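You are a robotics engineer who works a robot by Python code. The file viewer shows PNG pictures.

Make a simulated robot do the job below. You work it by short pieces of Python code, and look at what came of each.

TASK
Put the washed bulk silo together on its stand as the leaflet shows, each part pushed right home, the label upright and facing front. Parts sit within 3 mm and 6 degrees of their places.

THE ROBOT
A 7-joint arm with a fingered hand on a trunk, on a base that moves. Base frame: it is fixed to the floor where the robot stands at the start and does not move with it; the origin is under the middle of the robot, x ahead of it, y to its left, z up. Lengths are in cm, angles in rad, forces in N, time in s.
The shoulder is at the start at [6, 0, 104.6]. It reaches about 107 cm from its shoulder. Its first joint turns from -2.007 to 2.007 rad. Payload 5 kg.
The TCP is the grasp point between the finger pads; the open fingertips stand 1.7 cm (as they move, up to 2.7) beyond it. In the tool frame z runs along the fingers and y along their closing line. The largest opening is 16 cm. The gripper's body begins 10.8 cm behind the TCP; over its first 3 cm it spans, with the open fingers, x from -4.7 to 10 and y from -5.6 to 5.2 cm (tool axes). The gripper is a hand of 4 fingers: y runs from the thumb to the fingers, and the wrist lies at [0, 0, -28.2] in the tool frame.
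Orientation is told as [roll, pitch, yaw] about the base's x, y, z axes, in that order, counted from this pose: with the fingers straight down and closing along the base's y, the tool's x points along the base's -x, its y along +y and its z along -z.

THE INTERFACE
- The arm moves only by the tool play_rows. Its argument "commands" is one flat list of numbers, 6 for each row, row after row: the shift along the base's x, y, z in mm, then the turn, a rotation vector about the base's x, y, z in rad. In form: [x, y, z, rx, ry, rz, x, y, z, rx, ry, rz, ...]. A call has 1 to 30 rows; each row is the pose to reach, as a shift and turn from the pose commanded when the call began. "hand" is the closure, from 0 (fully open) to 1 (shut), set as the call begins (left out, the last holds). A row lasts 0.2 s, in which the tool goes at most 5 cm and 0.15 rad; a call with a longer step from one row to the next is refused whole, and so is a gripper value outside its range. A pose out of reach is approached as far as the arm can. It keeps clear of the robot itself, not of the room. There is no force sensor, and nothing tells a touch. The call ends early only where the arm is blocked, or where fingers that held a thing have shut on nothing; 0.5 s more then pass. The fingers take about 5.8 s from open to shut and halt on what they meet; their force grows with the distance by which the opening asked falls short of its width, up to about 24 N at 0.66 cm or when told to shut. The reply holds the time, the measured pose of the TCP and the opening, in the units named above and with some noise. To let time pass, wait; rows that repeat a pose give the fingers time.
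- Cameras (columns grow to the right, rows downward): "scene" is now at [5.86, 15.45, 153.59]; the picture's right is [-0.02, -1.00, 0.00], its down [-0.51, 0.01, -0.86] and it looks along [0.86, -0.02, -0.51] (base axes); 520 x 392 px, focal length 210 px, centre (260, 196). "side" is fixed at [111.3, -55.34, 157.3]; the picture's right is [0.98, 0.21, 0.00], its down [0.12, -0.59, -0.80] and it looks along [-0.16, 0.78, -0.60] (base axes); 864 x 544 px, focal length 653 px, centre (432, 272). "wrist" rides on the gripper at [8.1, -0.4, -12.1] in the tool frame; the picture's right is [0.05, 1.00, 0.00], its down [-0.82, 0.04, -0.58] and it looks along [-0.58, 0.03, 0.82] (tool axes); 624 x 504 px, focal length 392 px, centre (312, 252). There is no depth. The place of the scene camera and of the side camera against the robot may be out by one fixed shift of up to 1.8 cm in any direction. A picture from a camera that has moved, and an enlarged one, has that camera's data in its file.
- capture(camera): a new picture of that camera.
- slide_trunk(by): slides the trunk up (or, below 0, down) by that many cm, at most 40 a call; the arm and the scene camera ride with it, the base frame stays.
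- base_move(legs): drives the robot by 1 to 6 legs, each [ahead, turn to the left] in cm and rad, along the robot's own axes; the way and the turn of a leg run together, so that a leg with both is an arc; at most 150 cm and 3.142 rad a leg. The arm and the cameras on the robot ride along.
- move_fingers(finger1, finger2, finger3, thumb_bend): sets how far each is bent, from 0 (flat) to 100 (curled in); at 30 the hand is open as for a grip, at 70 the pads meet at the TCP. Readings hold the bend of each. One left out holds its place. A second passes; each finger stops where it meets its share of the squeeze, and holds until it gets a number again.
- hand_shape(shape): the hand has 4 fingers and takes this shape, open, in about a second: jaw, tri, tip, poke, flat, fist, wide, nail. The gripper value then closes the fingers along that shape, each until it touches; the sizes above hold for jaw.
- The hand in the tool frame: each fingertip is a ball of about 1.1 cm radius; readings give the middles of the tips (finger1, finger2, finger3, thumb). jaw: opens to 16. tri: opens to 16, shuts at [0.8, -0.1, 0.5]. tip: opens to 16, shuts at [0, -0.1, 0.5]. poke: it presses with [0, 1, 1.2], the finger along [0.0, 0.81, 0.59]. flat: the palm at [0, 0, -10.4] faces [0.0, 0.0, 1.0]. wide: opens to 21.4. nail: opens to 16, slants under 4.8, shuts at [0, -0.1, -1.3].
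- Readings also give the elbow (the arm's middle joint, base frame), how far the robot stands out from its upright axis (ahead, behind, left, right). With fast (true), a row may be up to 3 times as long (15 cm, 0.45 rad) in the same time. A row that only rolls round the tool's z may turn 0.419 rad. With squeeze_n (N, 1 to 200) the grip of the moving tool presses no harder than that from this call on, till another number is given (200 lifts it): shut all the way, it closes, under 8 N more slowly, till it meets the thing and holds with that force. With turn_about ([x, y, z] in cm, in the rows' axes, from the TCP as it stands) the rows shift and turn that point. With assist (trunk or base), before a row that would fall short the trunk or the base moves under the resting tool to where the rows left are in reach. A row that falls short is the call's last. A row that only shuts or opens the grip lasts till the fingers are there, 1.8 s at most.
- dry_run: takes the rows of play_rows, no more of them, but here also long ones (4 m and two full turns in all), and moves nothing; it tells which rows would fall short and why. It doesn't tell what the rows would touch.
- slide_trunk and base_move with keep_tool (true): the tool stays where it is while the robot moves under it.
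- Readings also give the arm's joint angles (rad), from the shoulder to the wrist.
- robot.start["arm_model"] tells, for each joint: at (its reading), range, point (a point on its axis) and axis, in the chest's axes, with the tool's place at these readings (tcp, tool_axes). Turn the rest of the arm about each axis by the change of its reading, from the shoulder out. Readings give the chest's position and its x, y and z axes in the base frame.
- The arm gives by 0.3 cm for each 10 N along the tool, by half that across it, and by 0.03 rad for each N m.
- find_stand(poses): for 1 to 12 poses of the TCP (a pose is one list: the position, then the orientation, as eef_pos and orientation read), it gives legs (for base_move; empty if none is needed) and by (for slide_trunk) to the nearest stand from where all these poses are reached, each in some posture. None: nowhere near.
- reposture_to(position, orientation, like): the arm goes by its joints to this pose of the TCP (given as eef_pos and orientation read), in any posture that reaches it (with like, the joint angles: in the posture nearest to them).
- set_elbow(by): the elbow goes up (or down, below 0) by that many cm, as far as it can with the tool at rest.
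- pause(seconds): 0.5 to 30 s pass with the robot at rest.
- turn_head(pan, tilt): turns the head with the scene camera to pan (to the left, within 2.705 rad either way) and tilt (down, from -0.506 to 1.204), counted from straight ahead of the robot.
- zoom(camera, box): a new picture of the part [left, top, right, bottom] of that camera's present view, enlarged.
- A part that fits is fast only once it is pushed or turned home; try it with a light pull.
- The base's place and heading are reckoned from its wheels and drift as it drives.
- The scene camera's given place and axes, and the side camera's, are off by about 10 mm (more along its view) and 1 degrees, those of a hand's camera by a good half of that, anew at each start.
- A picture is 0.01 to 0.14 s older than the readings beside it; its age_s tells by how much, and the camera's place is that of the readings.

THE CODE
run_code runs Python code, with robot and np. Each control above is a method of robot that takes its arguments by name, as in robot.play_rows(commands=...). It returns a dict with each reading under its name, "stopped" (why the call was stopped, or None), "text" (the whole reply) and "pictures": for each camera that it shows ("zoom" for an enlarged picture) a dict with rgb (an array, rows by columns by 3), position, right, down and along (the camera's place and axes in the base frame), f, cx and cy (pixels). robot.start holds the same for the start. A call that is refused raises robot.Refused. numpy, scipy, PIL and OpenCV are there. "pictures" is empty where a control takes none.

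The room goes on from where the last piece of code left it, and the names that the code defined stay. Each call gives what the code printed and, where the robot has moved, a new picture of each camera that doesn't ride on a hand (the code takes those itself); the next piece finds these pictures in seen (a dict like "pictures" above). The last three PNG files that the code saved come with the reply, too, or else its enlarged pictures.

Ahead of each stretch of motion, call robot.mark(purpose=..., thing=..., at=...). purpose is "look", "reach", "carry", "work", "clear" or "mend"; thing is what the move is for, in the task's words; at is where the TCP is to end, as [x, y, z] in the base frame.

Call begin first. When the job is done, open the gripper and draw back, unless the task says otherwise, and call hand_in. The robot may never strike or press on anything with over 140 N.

Request:
begin()

```text
The code runs in /workdir/runs/start0.
clock: 0.0
eef_pos: [58.94, 21.93, 107.2]
orientation: [-0.001, 0.001, -0.001]
opening: 15.99
shape: jaw
bend: [30.0, 30.0, 30.0, 30.0]
fingertips: [[3.01, 9.03, 0.67], [0.07, 9.03, 0.68], [-2.95, 8.95, 0.63], [0.02, -9.22, 0.47]]
joint angles: [-0.251, 0.384, 0.194, 1.386, -0.571, 1.651, -1.621]
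elbow: [23.12, 5.35, 138.97]
trunk travel left (down, up): [-65.5, 33.5]
robot x, y, heading: [0.07, 0.06, -0.001]
stands out: [64.0, 30.2, 34.5, 34.5]
chest position: [0.07, -0.03, 104.57]
chest axes: [[1.0, 0.0, -0.0001], [0.0, 1.0, -0.0001], [0.0001, 0.0001, 1.0]]
head pan, tilt: [-0.019, 0.538]
at 0 s; pictures: scene, side
```

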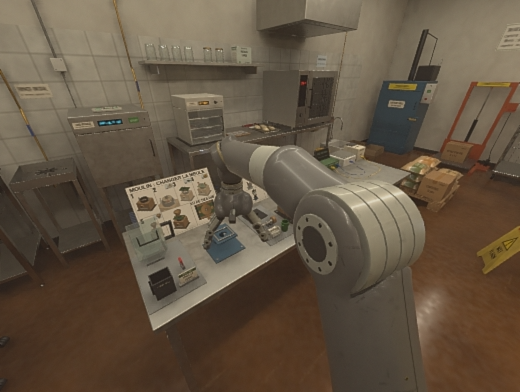

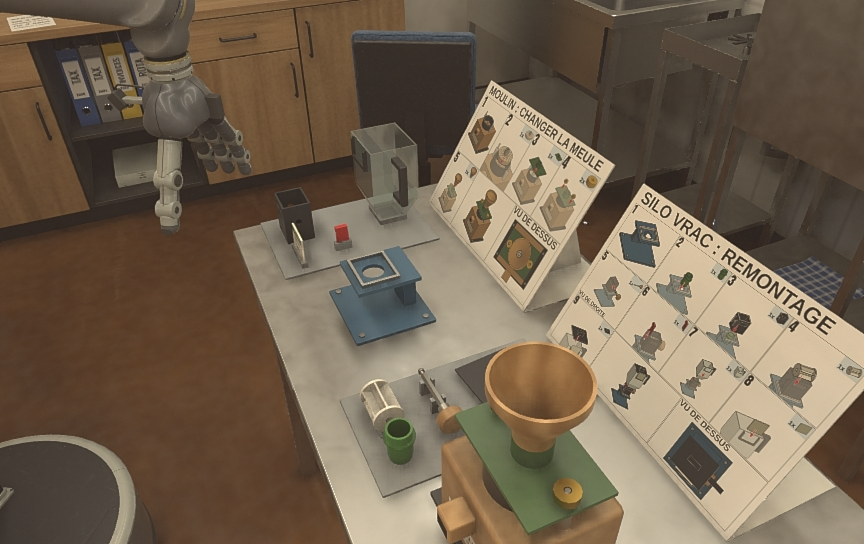

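```python
from PIL import Image
import json
print(robot.start.keys())
print(robot.start['arm_model'])
def save(p,name,scale=1):
    im=Image.fromarray(p['rgb'] if isinstance(p,dict) else p)
    if scale!=1: im=im.resize((int(im.width*scale),int(im.height*scale)),Image.LANCZOS)
    im.save(name)
def zoom(cam,box,name=None):
    r=robot.zoom(camera=cam,box=box)
    p=r['pictures']['zoom']
    if name: save(p,name)
    return p
p=zoom('side',[540,170,864,544],'leaf.png'); print(p['rgb'].shape, {k:v for k,v in p.items() if k!='rgb'})
p=zoom('side',[240,110,460,290],'z1.png')
p=zoom('side',[320,320,540,510],'z2.png')
```

```text
dict_keys(['stopped', 'text', 'clock', 'eef_pos', 'orientation', 'opening', 'shape', 'bend', 'fingertips', 'joint angles', 'elbow', 'trunk travel left (down, up)', 'robot x, y, heading', 'stands out', 'chest position', 'chest axes', 'head pan, tilt', 'pictures', 'arm_model'])
{'at': [-0.25133, 0.38327, 0.1946, 1.38632, -0.57002, 1.65021, -1.62089], 'range': [[-1.95477, 1.95477], [-0.31416, 2.70526], [-2.56563, 2.56563], [0.03491, 2.56563], [-2.86234, 2.86234], [-2.86234, 2.86234], [-3.00197, 3.00197]], 'point': [[5.99, -0.01, -9.99], [5.99, -0.01, 0.01], [10.2, 1.07, 10.77], [23.3, 5.22, 34.44], [35.24, 10.61, 35.92], [58.92, 21.93, 30.82], [58.92, 21.93, 23.82]], 'axis': [[0.0001, 0.0001, -1.0], [-0.2487, 0.9686, 0.0001], [0.3621, 0.0929, 0.9275], [-0.4177, 0.9057, 0.0724], [0.8856, 0.4236, -0.1904], [0.0435, 0.8649, -0.5], [0.0002, 0.0001, -1.0]], 'slides': [False, False, False, False, False, False, False], 'tcp': [58.92, 21.93, 2.65], 'tool_axes': [[-1.0, 0.0001, -0.0002], [0.0001, 1.0, 0.0001], [0.0002, 0.0001, -1.0]]}
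(544, 864, 3) {'position': array([111.3 , -55.34, 157.3 ]), 'right': array([0.9786, 0.206 , 0.    ]), 'down': array([ 0.1239, -0.5884, -0.799 ]), 'along': array([-0.1646,  0.7819, -0.6013]), 'f': 949.6, 'cx': 235.6, 'cy': 148.4, 'age_s': 0.091}
at 0 s; pictures: leaf.png, z1.png, z2.png
```

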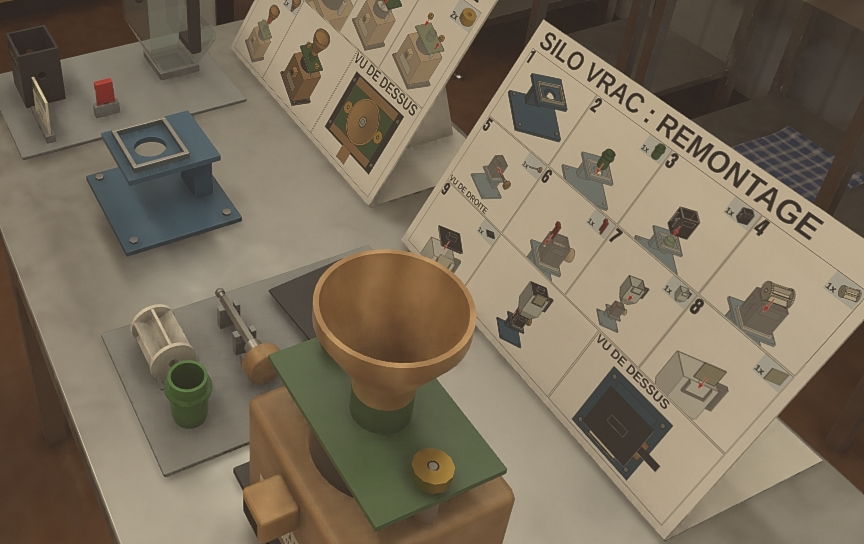

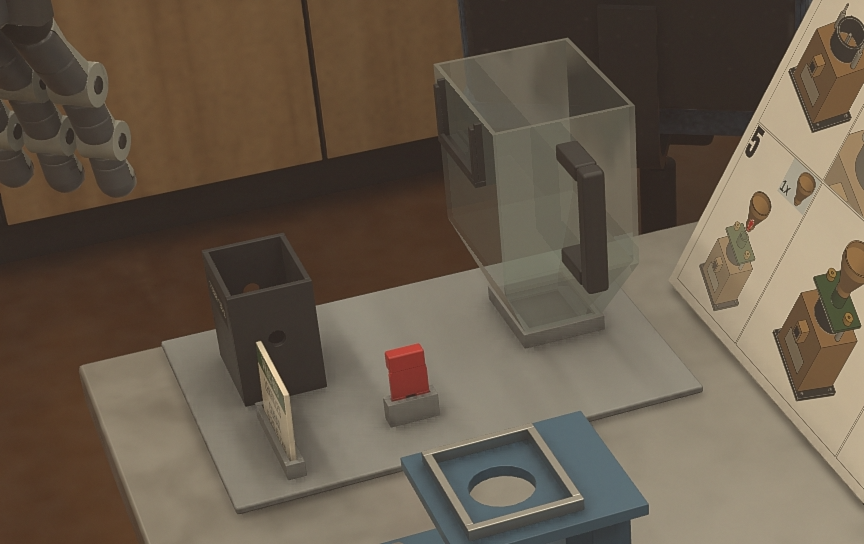

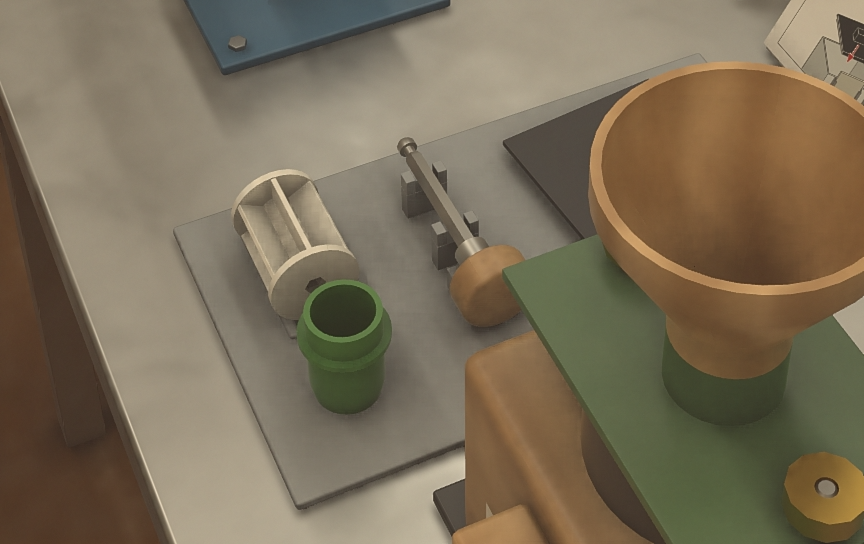

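```python
p=zoom('side',[600,195,744,285],'a.png')
p=zoom('side',[650,250,794,340],'b.png')
p=zoom('side',[720,320,864,410],'c.png')
```

```text
at 0 s; pictures: a.png, b.png, c.png
```

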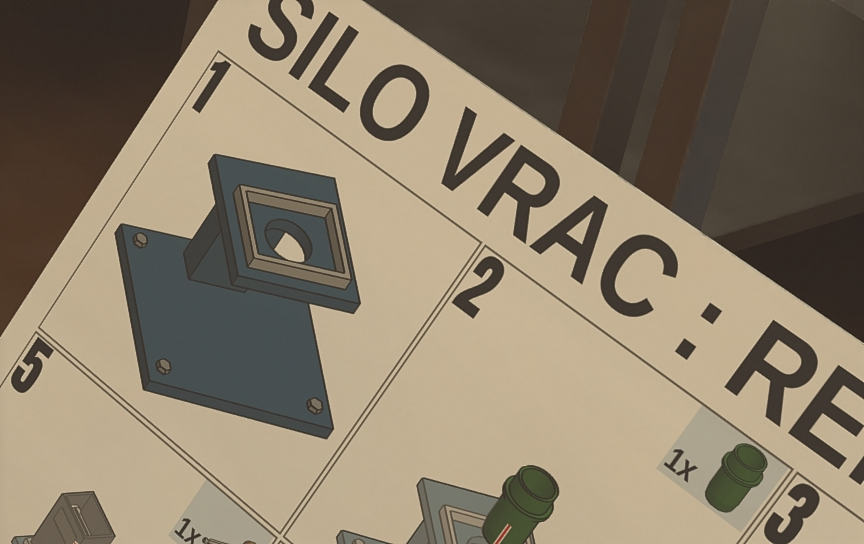

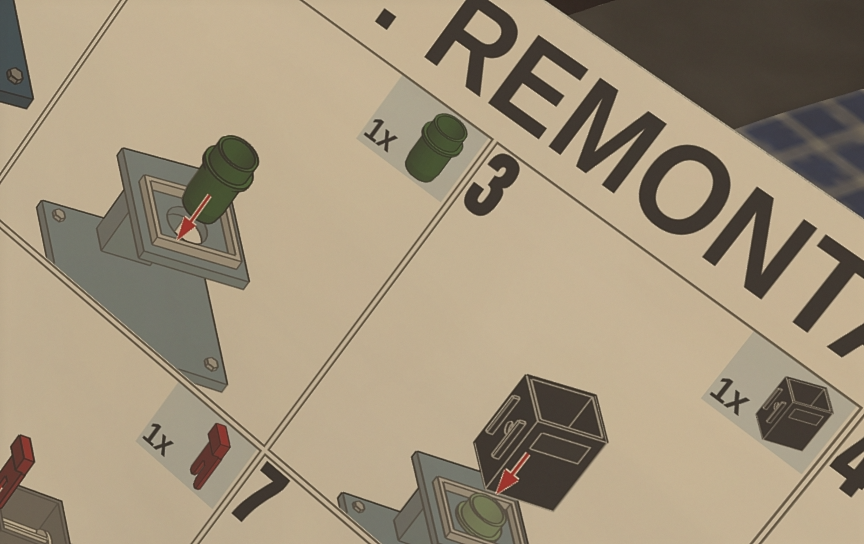

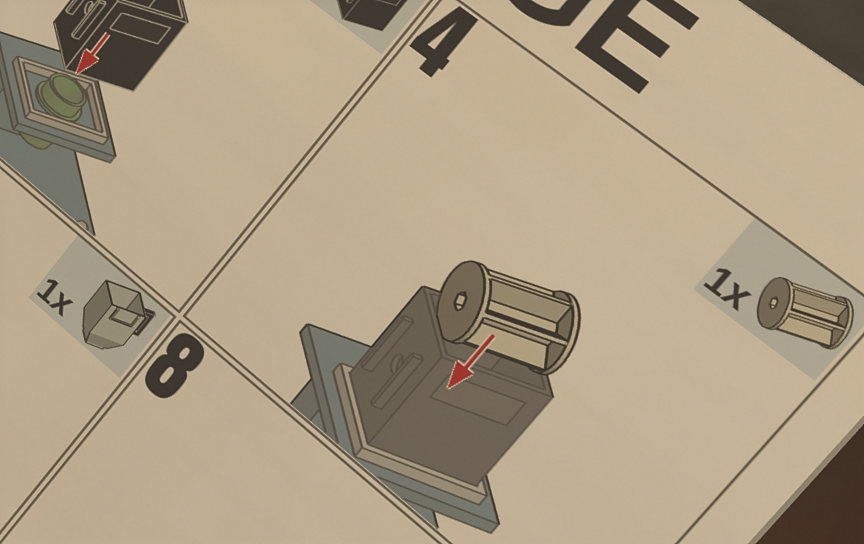

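```python
p=zoom('side',[560,270,704,360],'a.png')
p=zoom('side',[600,335,744,425],'b.png')
p=zoom('side',[670,400,820,500],'c.png')
```

```text
at 0 s; pictures: a.png, b.png, c.png
```

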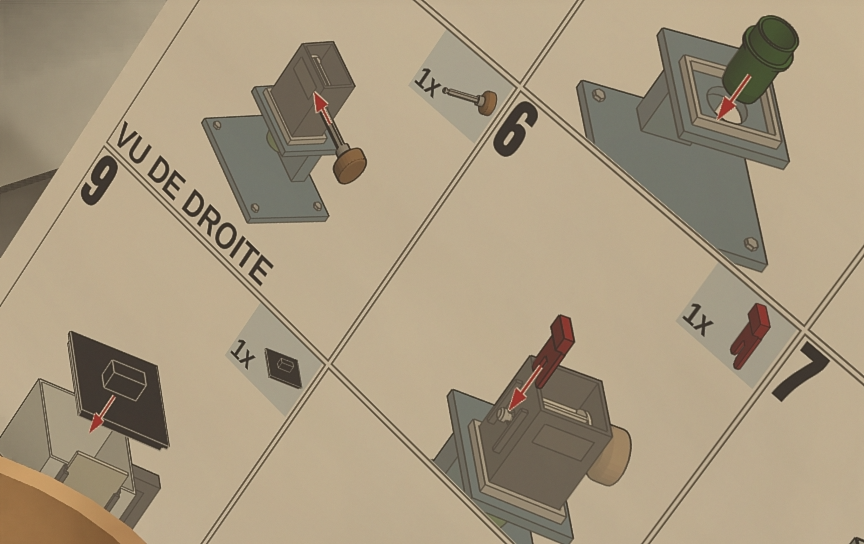

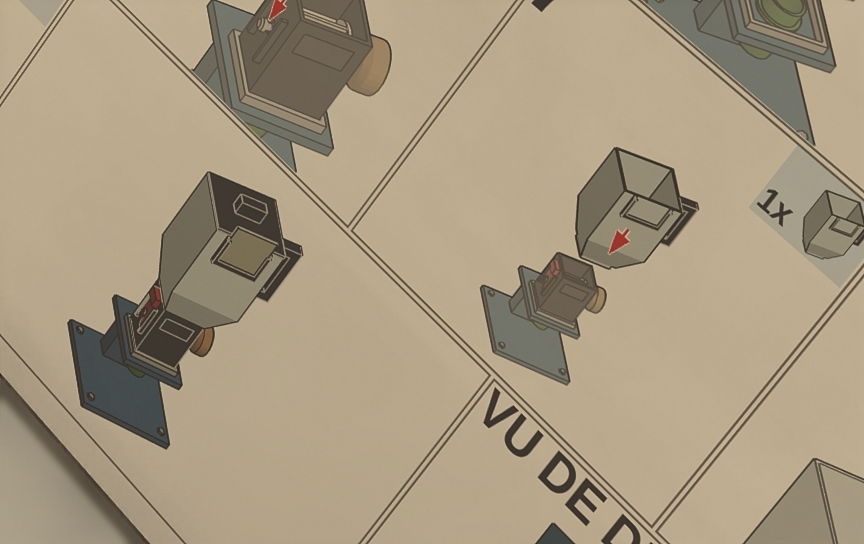

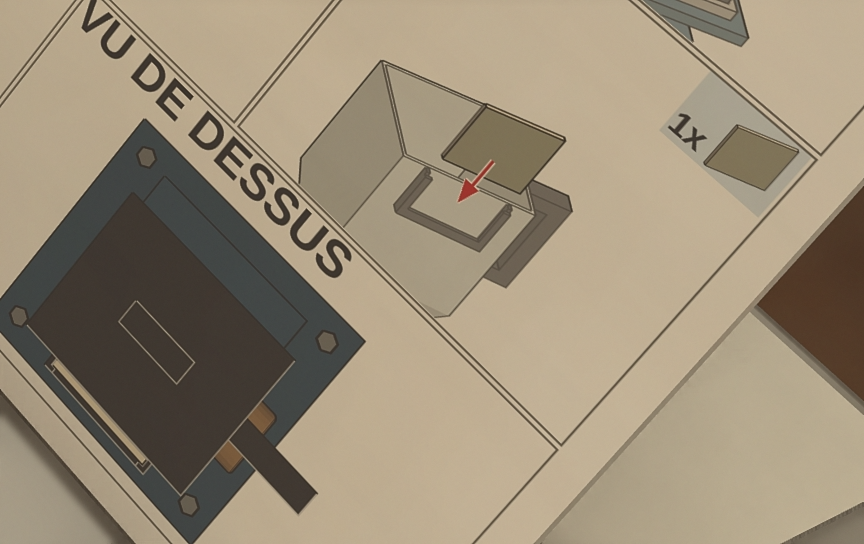

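```python
import cv2
S=robot.start['pictures']['side']; SC=robot.start['pictures']['scene']
print({k:v for k,v in S.items() if k!='rgb'}); print({k:v for k,v in SC.items() if k!='rgb'})
def mosaic(cam,base,box,k=6,tile=None):
    H,W=base['rgb'].shape[:2]
    tw,th=W/k,H/k
    out=np.zeros((int((box[3]-box[1])*k),int((box[2]-box[0])*k),3),np.uint8)
    y=box[1]
    while y<box[3]:
        x=box[0]
        while x<box[2]:
            xx=min(x,W-tw); yy=min(y,H-th)
            p=zoom(cam,[xx,yy,xx+tw,yy+th])
            s=p['f']/base['f']
            # base px u -> zoom px (u-cx)*s+p.cx
            a=k/s
            M=np.array([[a,0,(base['cx']-p['cx']/s-box[0])*k],[0,a,(base['cy']-p['cy']/s-box[1])*k]])
            w=cv2.warpAffine(p['rgb'],M,(out.shape[1],out.shape[0]))
            m=cv2.warpAffine(np.ones(p['rgb'].shape[:2],np.uint8)*255,M,(out.shape[1],out.shape[0]))==255
            out[m]=w[m]
            x+=tw-3
        y+=th-3
    return out
LM=mosaic('side',S,[540,180,864,544])
src=(np.float32([[636.3,203.6],[864+0,340.5],[729,529],[556,337]])-[540,180])*6
save(LM,'lm.png',0.5)
```

```text
{'position': array([111.3 , -55.34, 157.3 ]), 'right': array([0.9786, 0.206 , 0.    ]), 'down': array([ 0.1239, -0.5884, -0.799 ]), 'along': array([-0.1646,  0.7819, -0.6013]), 'f': 652.8, 'cx': 432.0, 'cy': 272.0, 'age_s': 0.091}
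{'position': array([  5.86,  15.45, 153.59]), 'right': array([-1.940e-02, -9.998e-01,  1.000e-04]), 'down': array([-0.5126,  0.0098, -0.8586]), 'along': array([ 0.8584, -0.0167, -0.5127]), 'f': 210.1, 'cx': 260.0, 'cy': 196.0, 'age_s': 0.08}
at 0 s; pictures: lm.png
```

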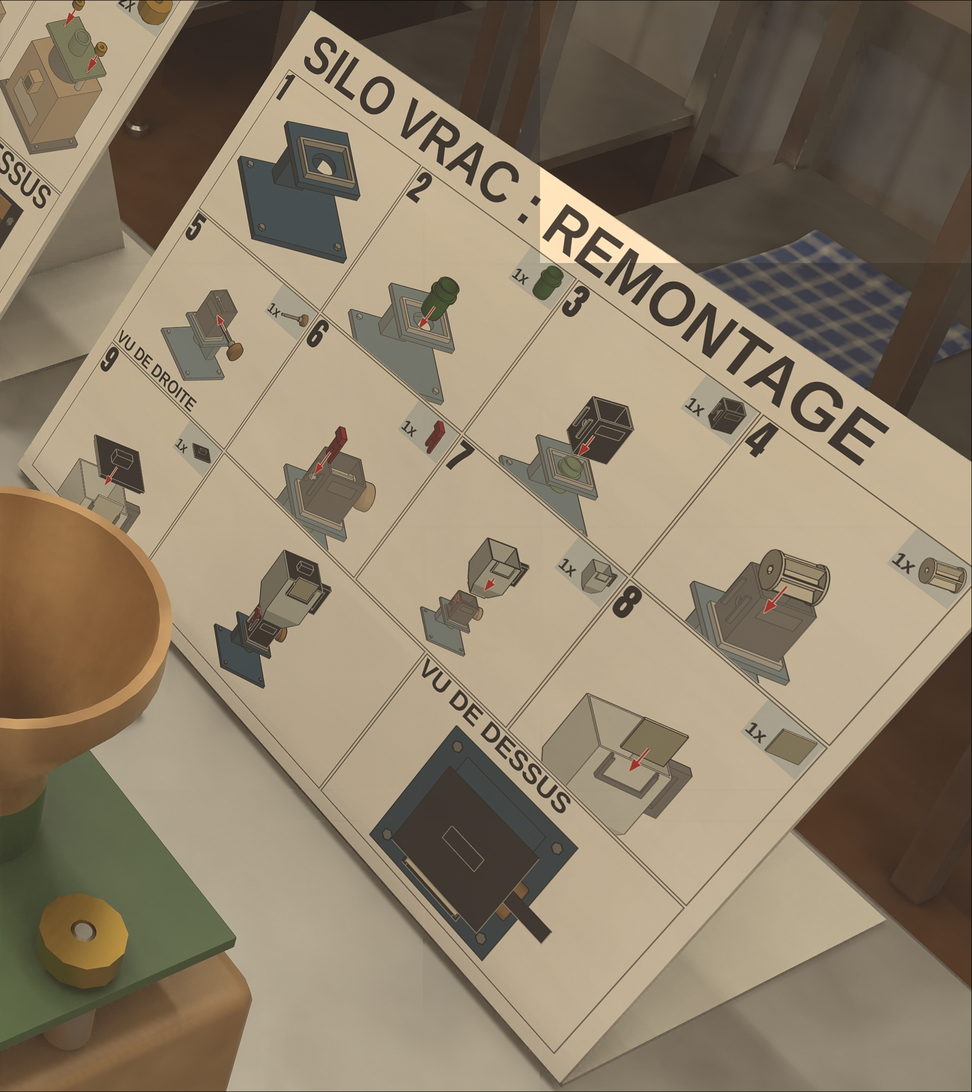

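```python
src=np.float32([[289,70],[828,745],[554,1052],[33,466]])*2
W,H=2000,1440
dst=np.float32([[0,0],[W,H/3],[W,H],[0,H]])
Hm=cv2.getPerspectiveTransform(src,dst)
R=cv2.warpPerspective(LM,Hm,(W,H),flags=cv2.INTER_CUBIC)
save(R[:480],'a.png',0.8);save(R[480:960],'b.png',0.8);save(R[960:],'c.png',0.8)
```

```text
at 0 s; pictures: a.png, b.png, c.png
```

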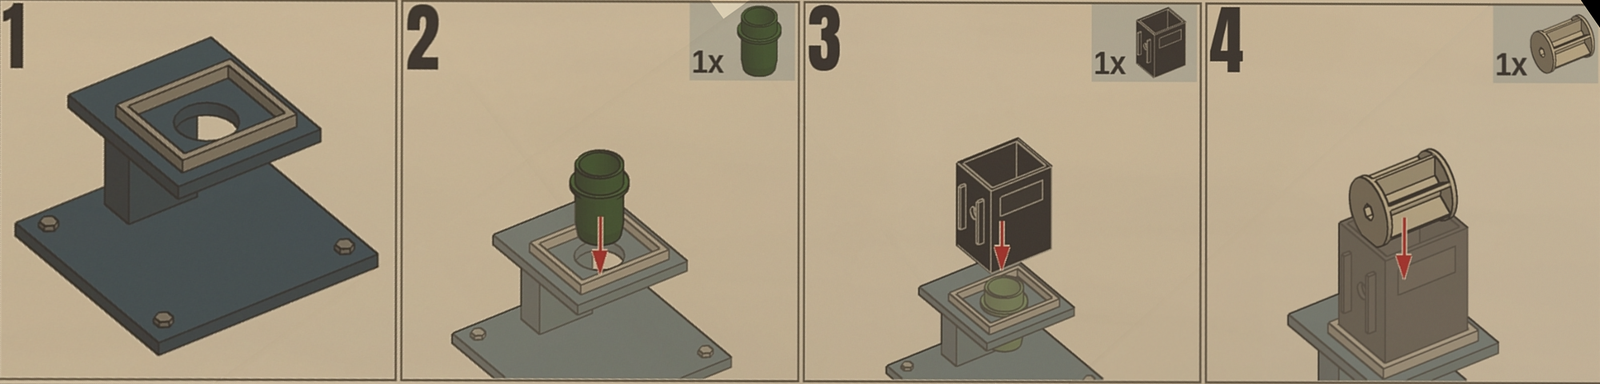

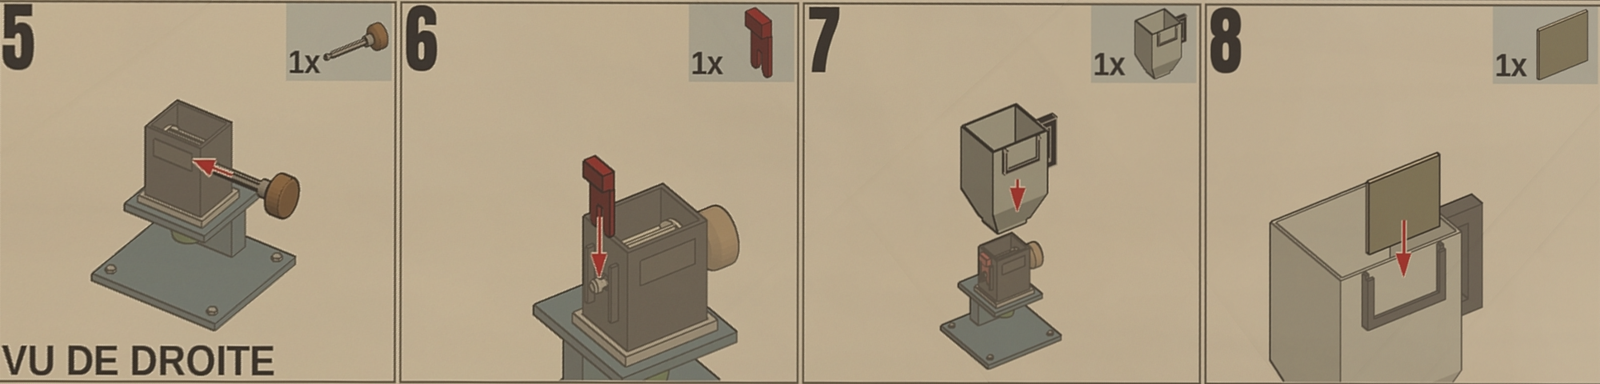

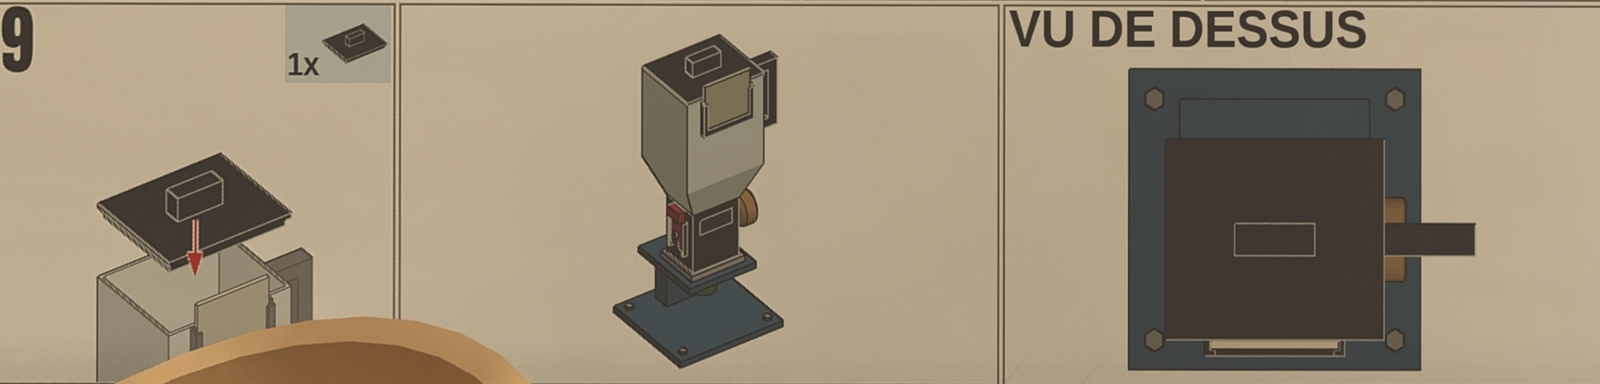

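```python
def cap(cam,name=None):
    r=robot.capture(camera=cam)
    p=r['pictures'][cam]; p['r']={k:v for k,v in r.items() if k not in('pictures','text')}
    if name: save(p,name)
    return p
W0=cap('wrist'); save(W0,'a.png',1.5)
print({k:v for k,v in W0.items() if k!='rgb'})
sc1=zoom('scene',[125,215,225,310]);save(sc1,'b.png',2)
sc2=zoom('scene',[195,195,305,278]);save(sc2,'c.png',2)
```

```text
{'position': array([ 50.86,  21.63, 119.23]), 'right': array([-5.070e-02,  9.987e-01,  1.000e-04]), 'down': array([0.8156, 0.0414, 0.5771]), 'along': array([ 0.5764,  0.0293, -0.8166]), 'f': 392.4, 'cx': 312.0, 'cy': 252.0, 'age_s': 0.098, 'r': {'stopped': None, 'taken': ''}}
at 0 s; pictures: a.png, b.png, c.png
```

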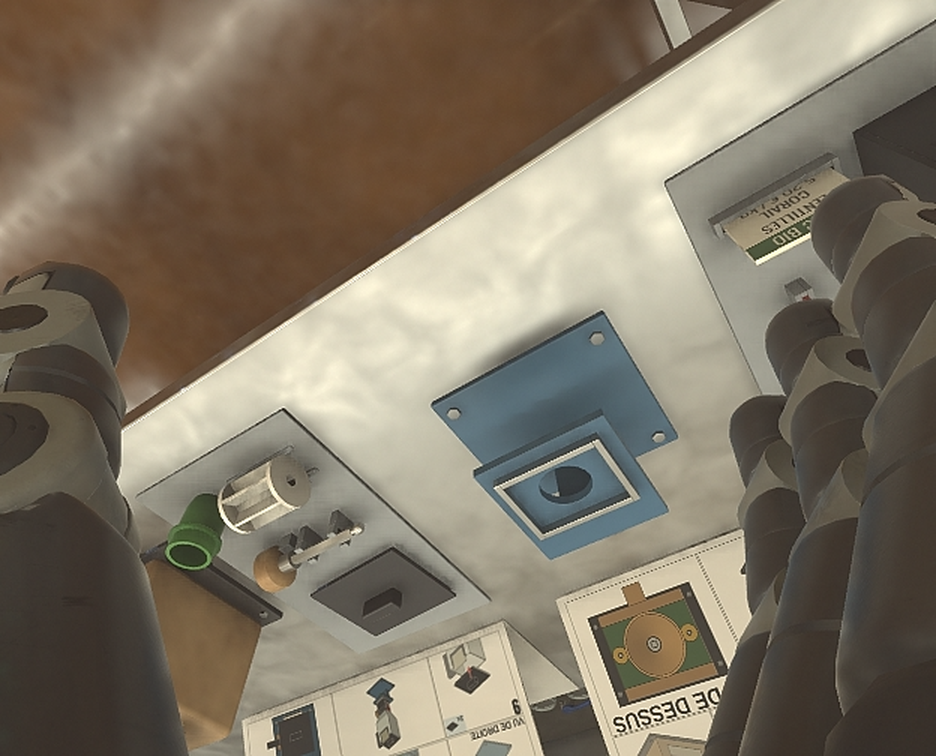

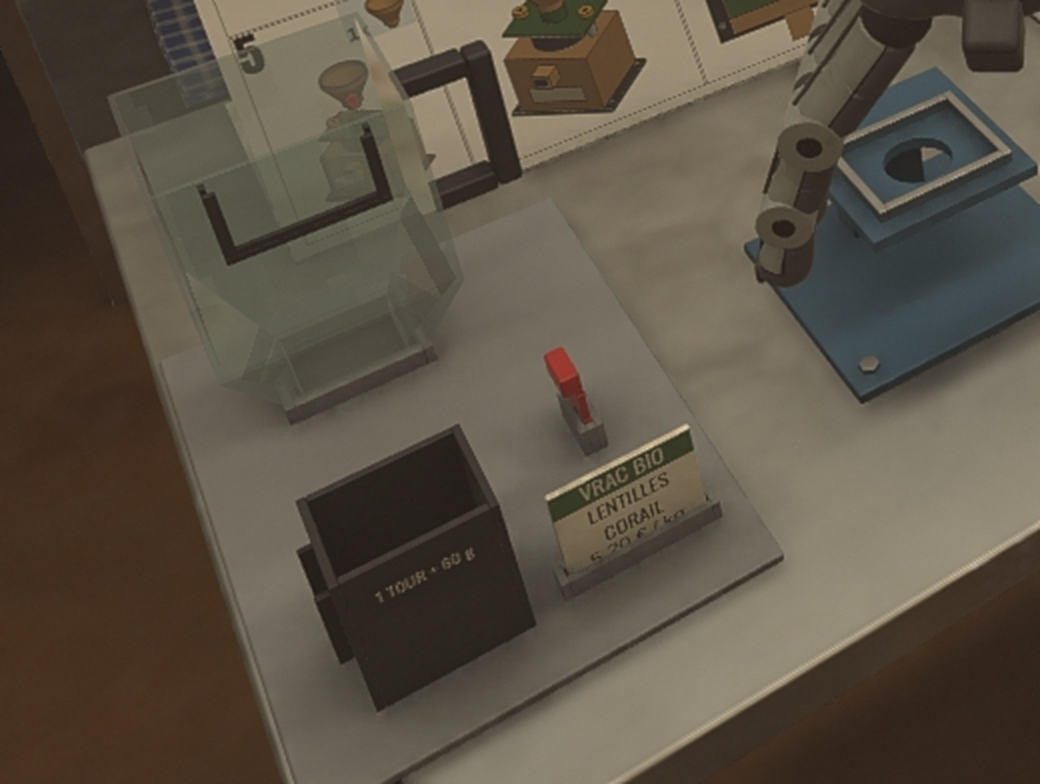

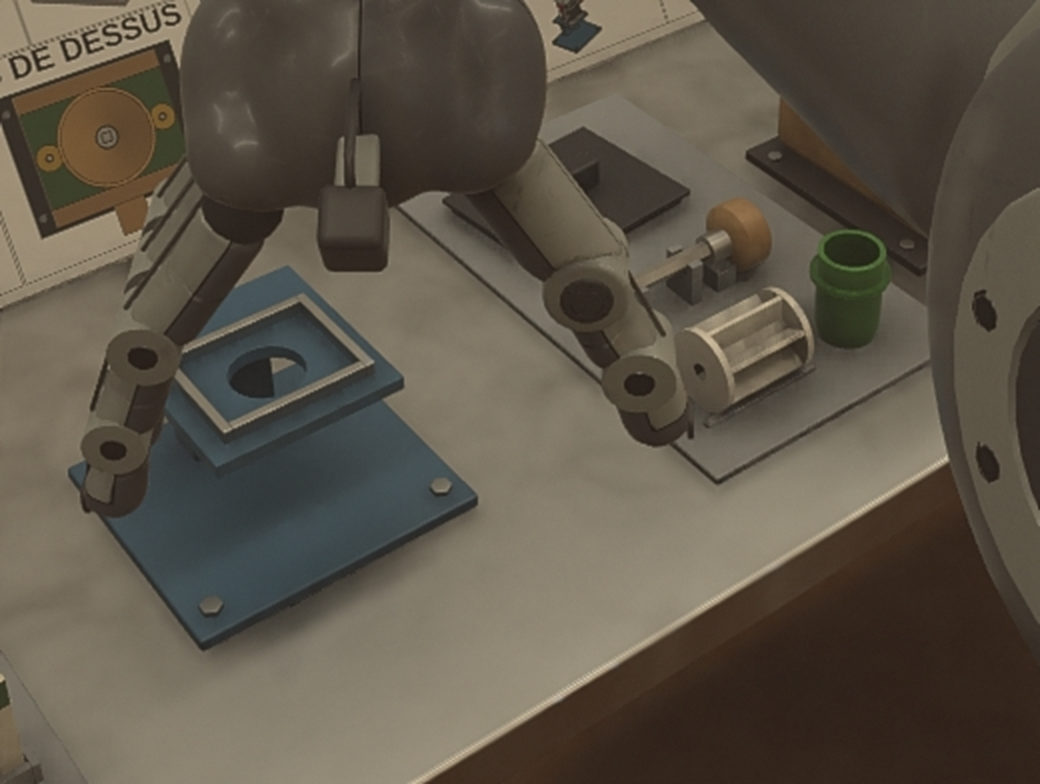

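```python
from PIL import ImageDraw
class Mos:
    def __init__(s,cam,base,box,k=6):
        s.cam=cam; s.base=base; s.box=box; s.k=k; s.im=mosaic(cam,base,box,k)
def view(m,box,name,size=1100,step=None,pts=None,lines=None,gain=1.0,grid=True):
    # box in base px; coordinates continuous (pixel edge convention)
    sc=size/max(box[2]-box[0],box[3]-box[1])
    a=sc/m.k
    M=np.array([[a,0,(m.box[0]-box[0])*sc+0.5*a-0.5],[0,a,(m.box[1]-box[1])*sc+0.5*a-0.5]])
    w=cv2.warpAffine(m.im,M,(int((box[2]-box[0])*sc),int((box[3]-box[1])*sc)),flags=cv2.INTER_CUBIC)
    if gain!=1: w=np.clip(255*(w/255.)**(1/gain),0,255).astype(np.uint8)
    im=Image.fromarray(w); d=ImageDraw.Draw(im)
    if step is None: step=5 if (box[2]-box[0])<70 else (10 if (box[2]-box[0])<200 else 20)
    if grid:
        xs=np.arange(np.ceil(box[0]/step)*step,box[2],step); ys=np.arange(np.ceil(box[1]/step)*step,box[3],step)
        for x in xs:
            X=(x-box[0])*sc; d.text((X+2,0),'%g'%x,fill=(255,255,0)); d.line([X,0,X,12],fill=(255,255,0))
        for y in ys:
            Y=(y-box[1])*sc; d.text((0,Y+2),'%g'%y,fill=(255,255,0)); d.line([0,Y,12,Y],fill=(255,255,0))
    if lines is not None:
        for L in lines:
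            L=np.array(L); d.line([((u-box[0])*sc-.5,(v-box[1])*sc-.5) for u,v in L],fill=(0,255,255),width=1)
    if pts is not None:
        for u,v in pts:
            X=(u-box[0])*sc-.5;Y=(v-box[1])*sc-.5
            d.line([X-5,Y,X+5,Y],fill=(255,0,255)); d.line([X,Y-5,X,Y+5],fill=(255,0,255))
    im.save(name); print(name,'box',box,'scale',sc)
    return lambda X,Y:(box[0]+(X+0.5)/sc,box[1]+(Y+0.5)/sc)
mS=Mos('side',S,[90,20,640,544])
mC=Mos('scene',SC,[110,140,330,340])
mW=Mos('wrist',W0,[0,40,624,470])
fS=view(mS,[325,238,445,358],'a.png',1080)
fC=view(mC,[198,218,252,272],'b.png',1080)
fW=view(mW,[280,200,460,380],'c.png',1080)
```

```text
a.png box [325, 238, 445, 358] scale 9.0
b.png box [198, 218, 252, 272] scale 20.0
c.png box [280, 200, 460, 380] scale 6.0
at 0 s; pictures: a.png, b.png, c.png
```

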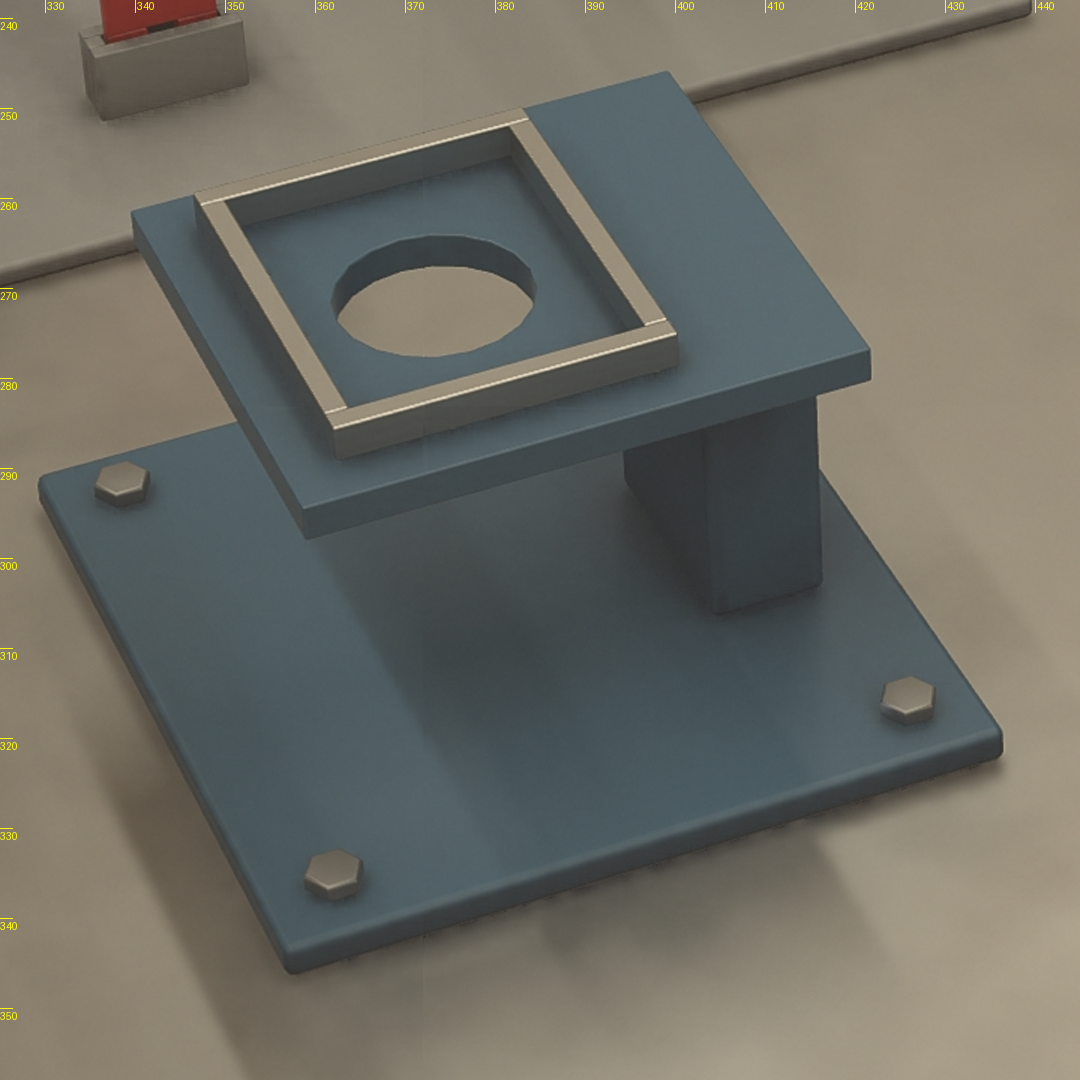

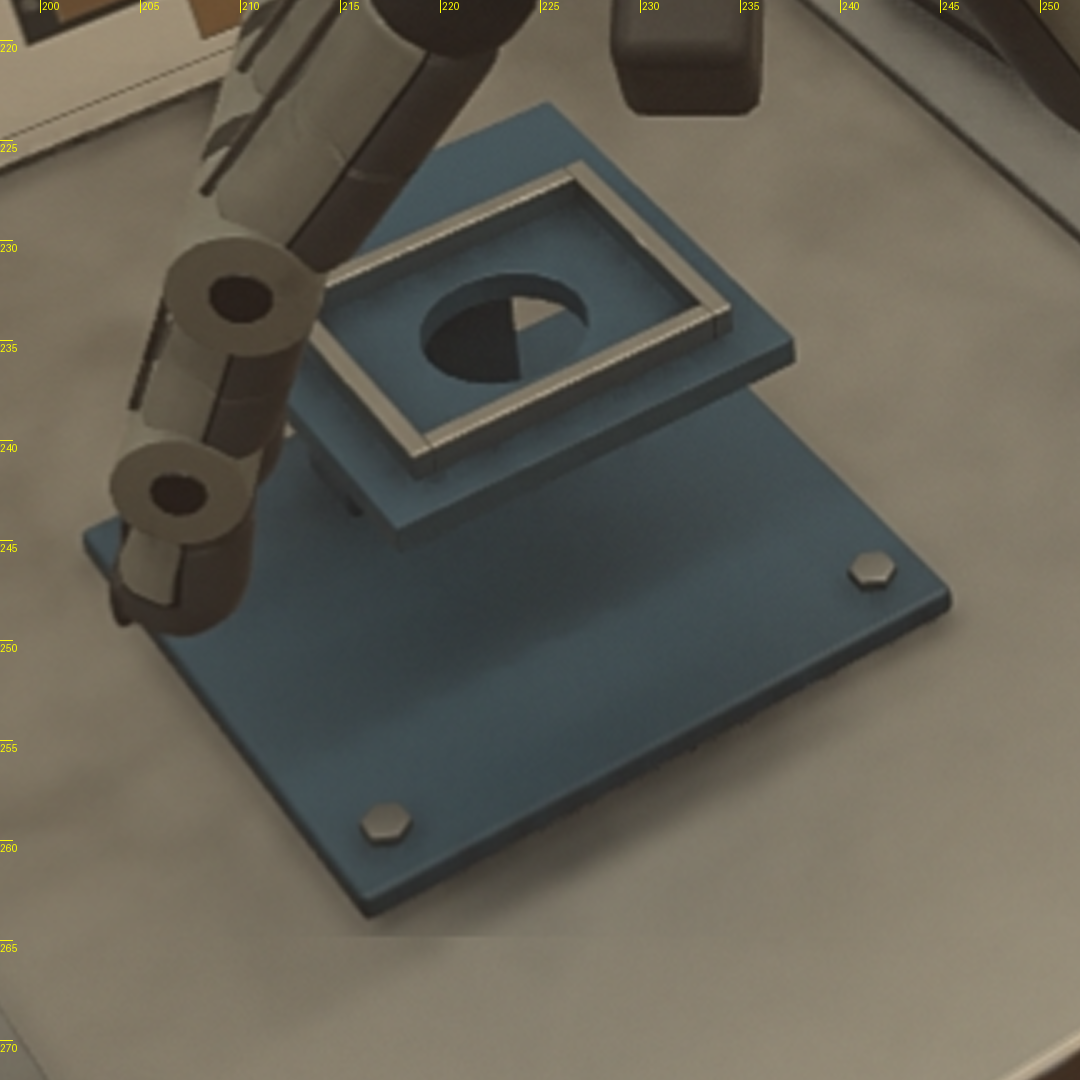

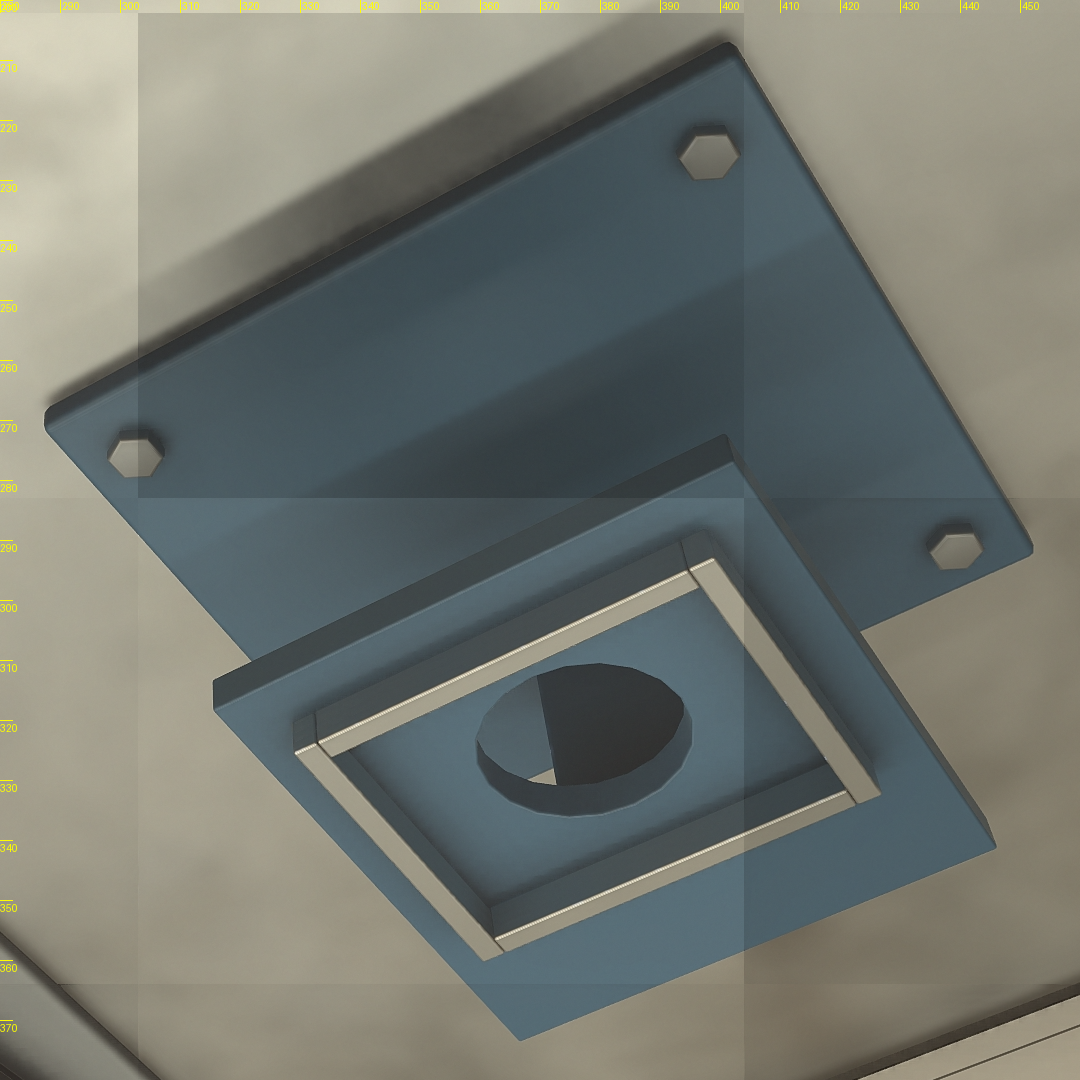

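```python
OBS=[] # (view name, point name, u, v)
VIEWS={'S':dict(cam='side',p=S),'C0':dict(cam='scene',p=SC),'W0':dict(cam='wrist',p=W0)}
def add(vn,f,d):
    for k,(X,Y) in d.items():
        u,v=f(X,Y); OBS.append((vn,k,u,v))
add('S',fS,dict(bFL=(122,479),bFR=(333,869),bBR=(908,695),tFL=(131,212),tFR=(304,509),tBR=(871,348),tBL=(668,71),fFL=(194,193),fFR=(334,429),fBR=(677,333),fBL=(521,108)))
add('C0',fC,dict(bFL=(385,820),bFR=(872,568),tFL=(398,527),tFR=(795,340),tBR=(549,101),fFL=(414,459),fFR=(732,310),fBR=(580,160)))
add('W0',fW,dict(bFL=(709,157),bFR=(136,458),bBL=(956,551),tFL=(735,461),tFR=(213,710),tBR=(520,1042),tBL=(997,847),fFL=(713,559),fFR=(294,753),fBR=(485,961),fBL=(881,794)))
fS=view(mS,[335,335,515,505],'a.png',1260)
fC=view(mC,[230,195,300,252],'b.png',1260)
fW=view(mW,[85,260,335,445],'c.png',1250)
```

```text
a.png box [335, 335, 515, 505] scale 7.0
b.png box [230, 195, 300, 252] scale 18.0
c.png box [85, 260, 335, 445] scale 5.0
at 0 s; pictures: a.png, b.png, c.png
```

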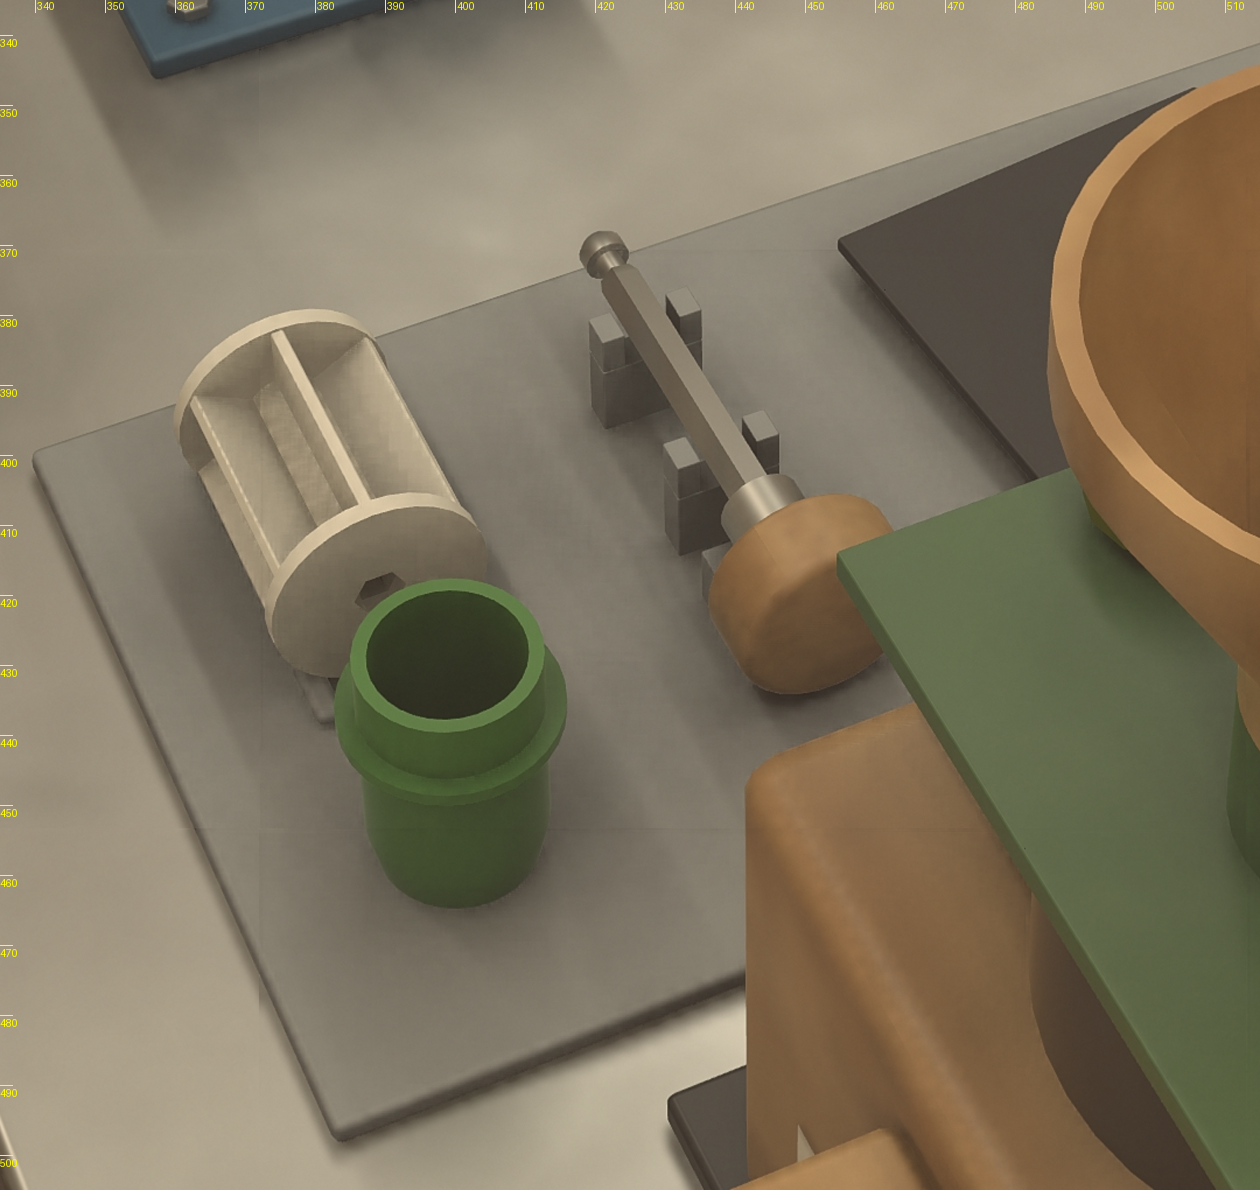

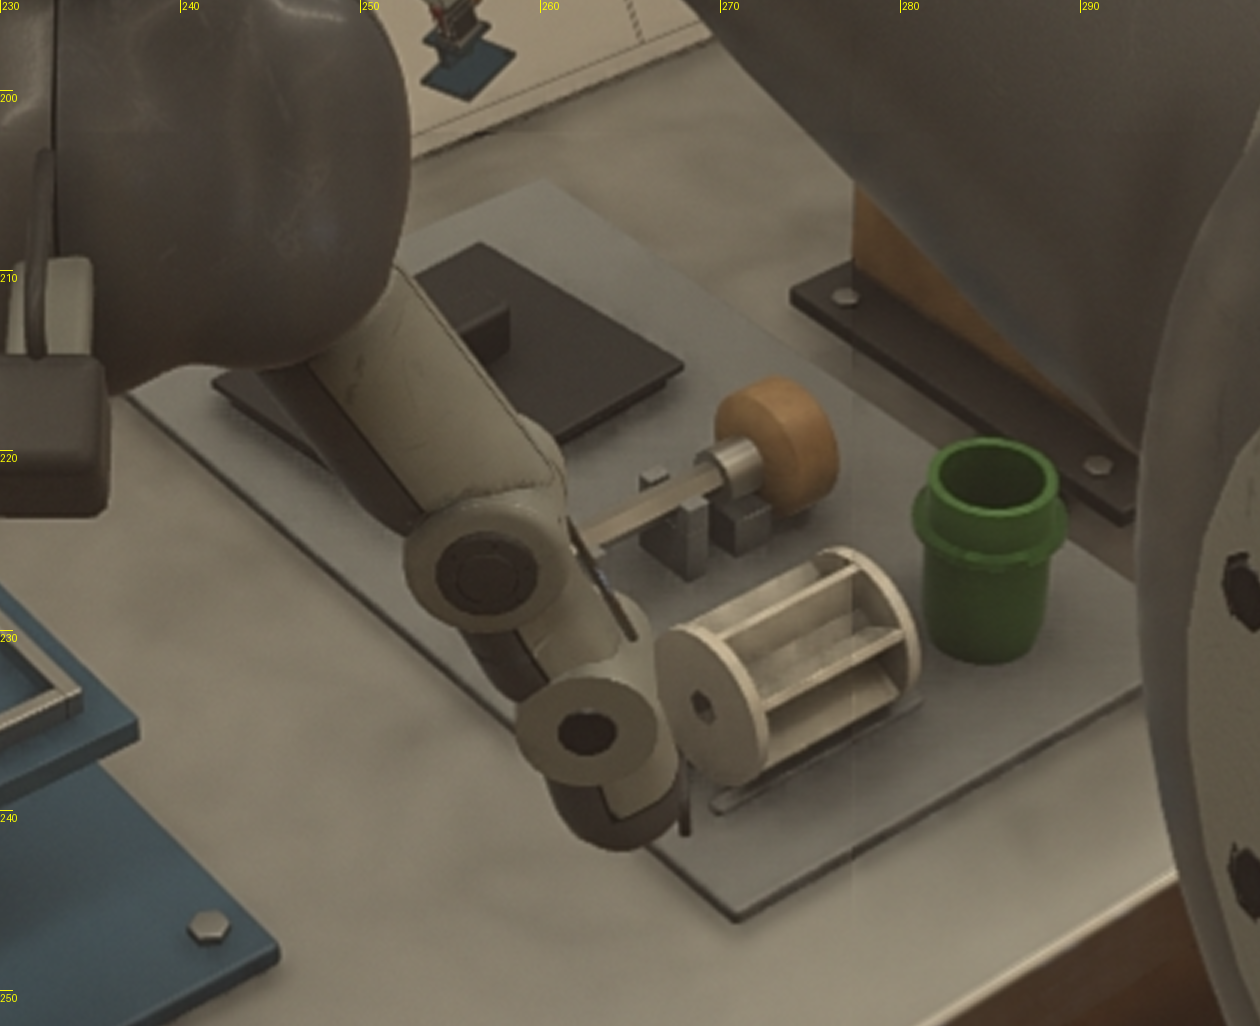

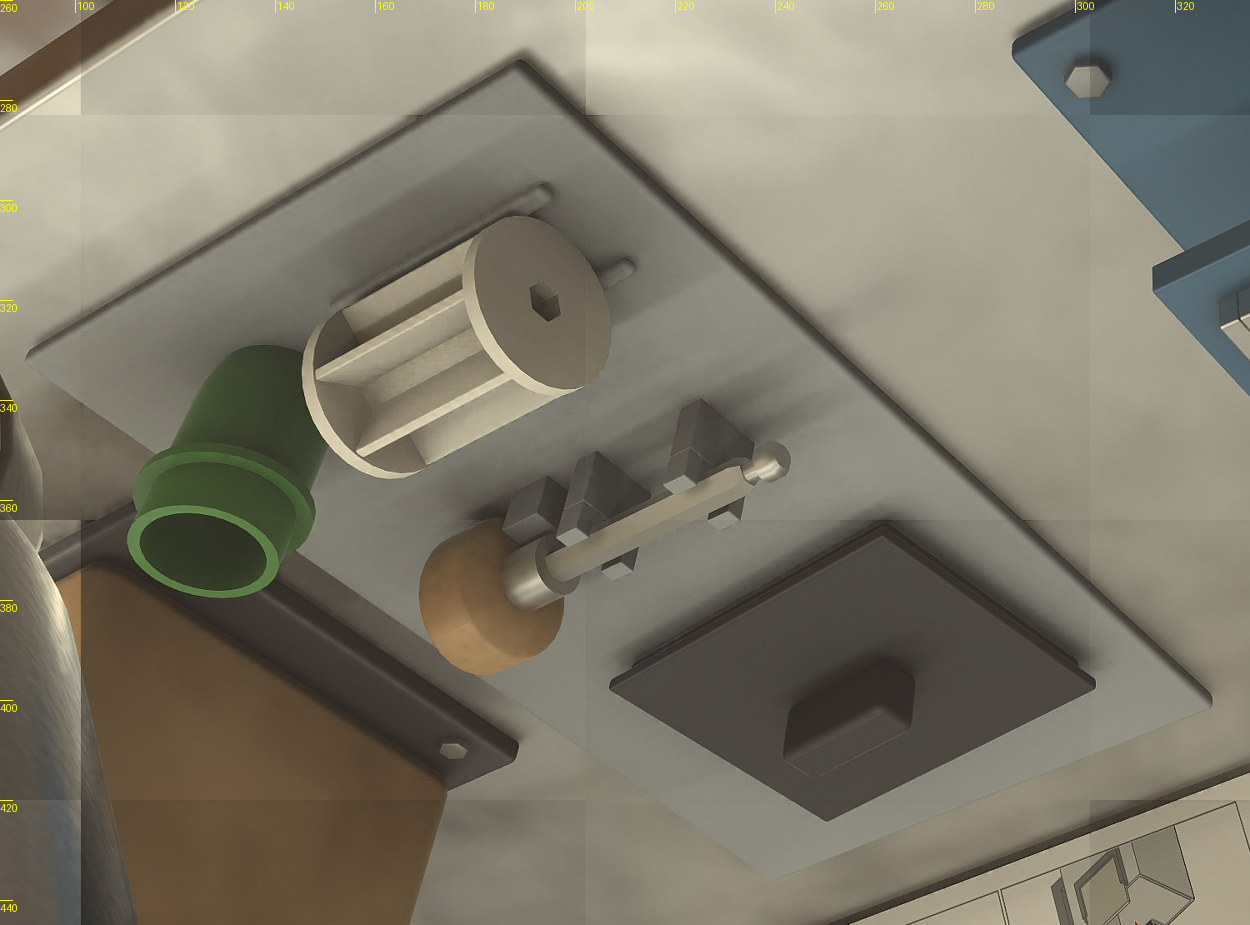

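```python
add('S',fS,dict(rtFL=(32,456),rtFR=(338,1135),spT=(447.5,655),lidFL=(838,239),roR=(380,591),ax1F=(606,326),ax1B=(683,301),ax2B=(761,424)))
add('C0',fC,dict(rtFL=(736,912),spT=(993,477),lidFR=(684,365),lidBR=(481,242),lidBL=(211,383),roL=(703,706),mb1=(845,296),ax2F=(692,506),ax2B=(655,473)))
add('W0',fW,dict(rtFL=(520,68),rtFR=(25,360),rtBL=(1212,708),spT=(203,551.5),lidFL=(883,533),lidFR=(609,688),lidBR=(827,821),lidBL=(1096,688),roL=(545,302),mb1=(453,751),ax1F=(680,484),ax1B=(724,520),ax2F=(573,538),ax2B=(617,571)))
fS=view(mS,[255,115,445,285],'a.png',1330)
fC=view(mC,[130,210,210,315],'b.png',1260)
fW=view(mW,[430,40,624,220],'c.png',1164)
```

```text
a.png box [255, 115, 445, 285] scale 7.0
b.png box [130, 210, 210, 315] scale 12.0
c.png box [430, 40, 624, 220] scale 6.0
at 0 s; pictures: a.png, b.png, c.png
```

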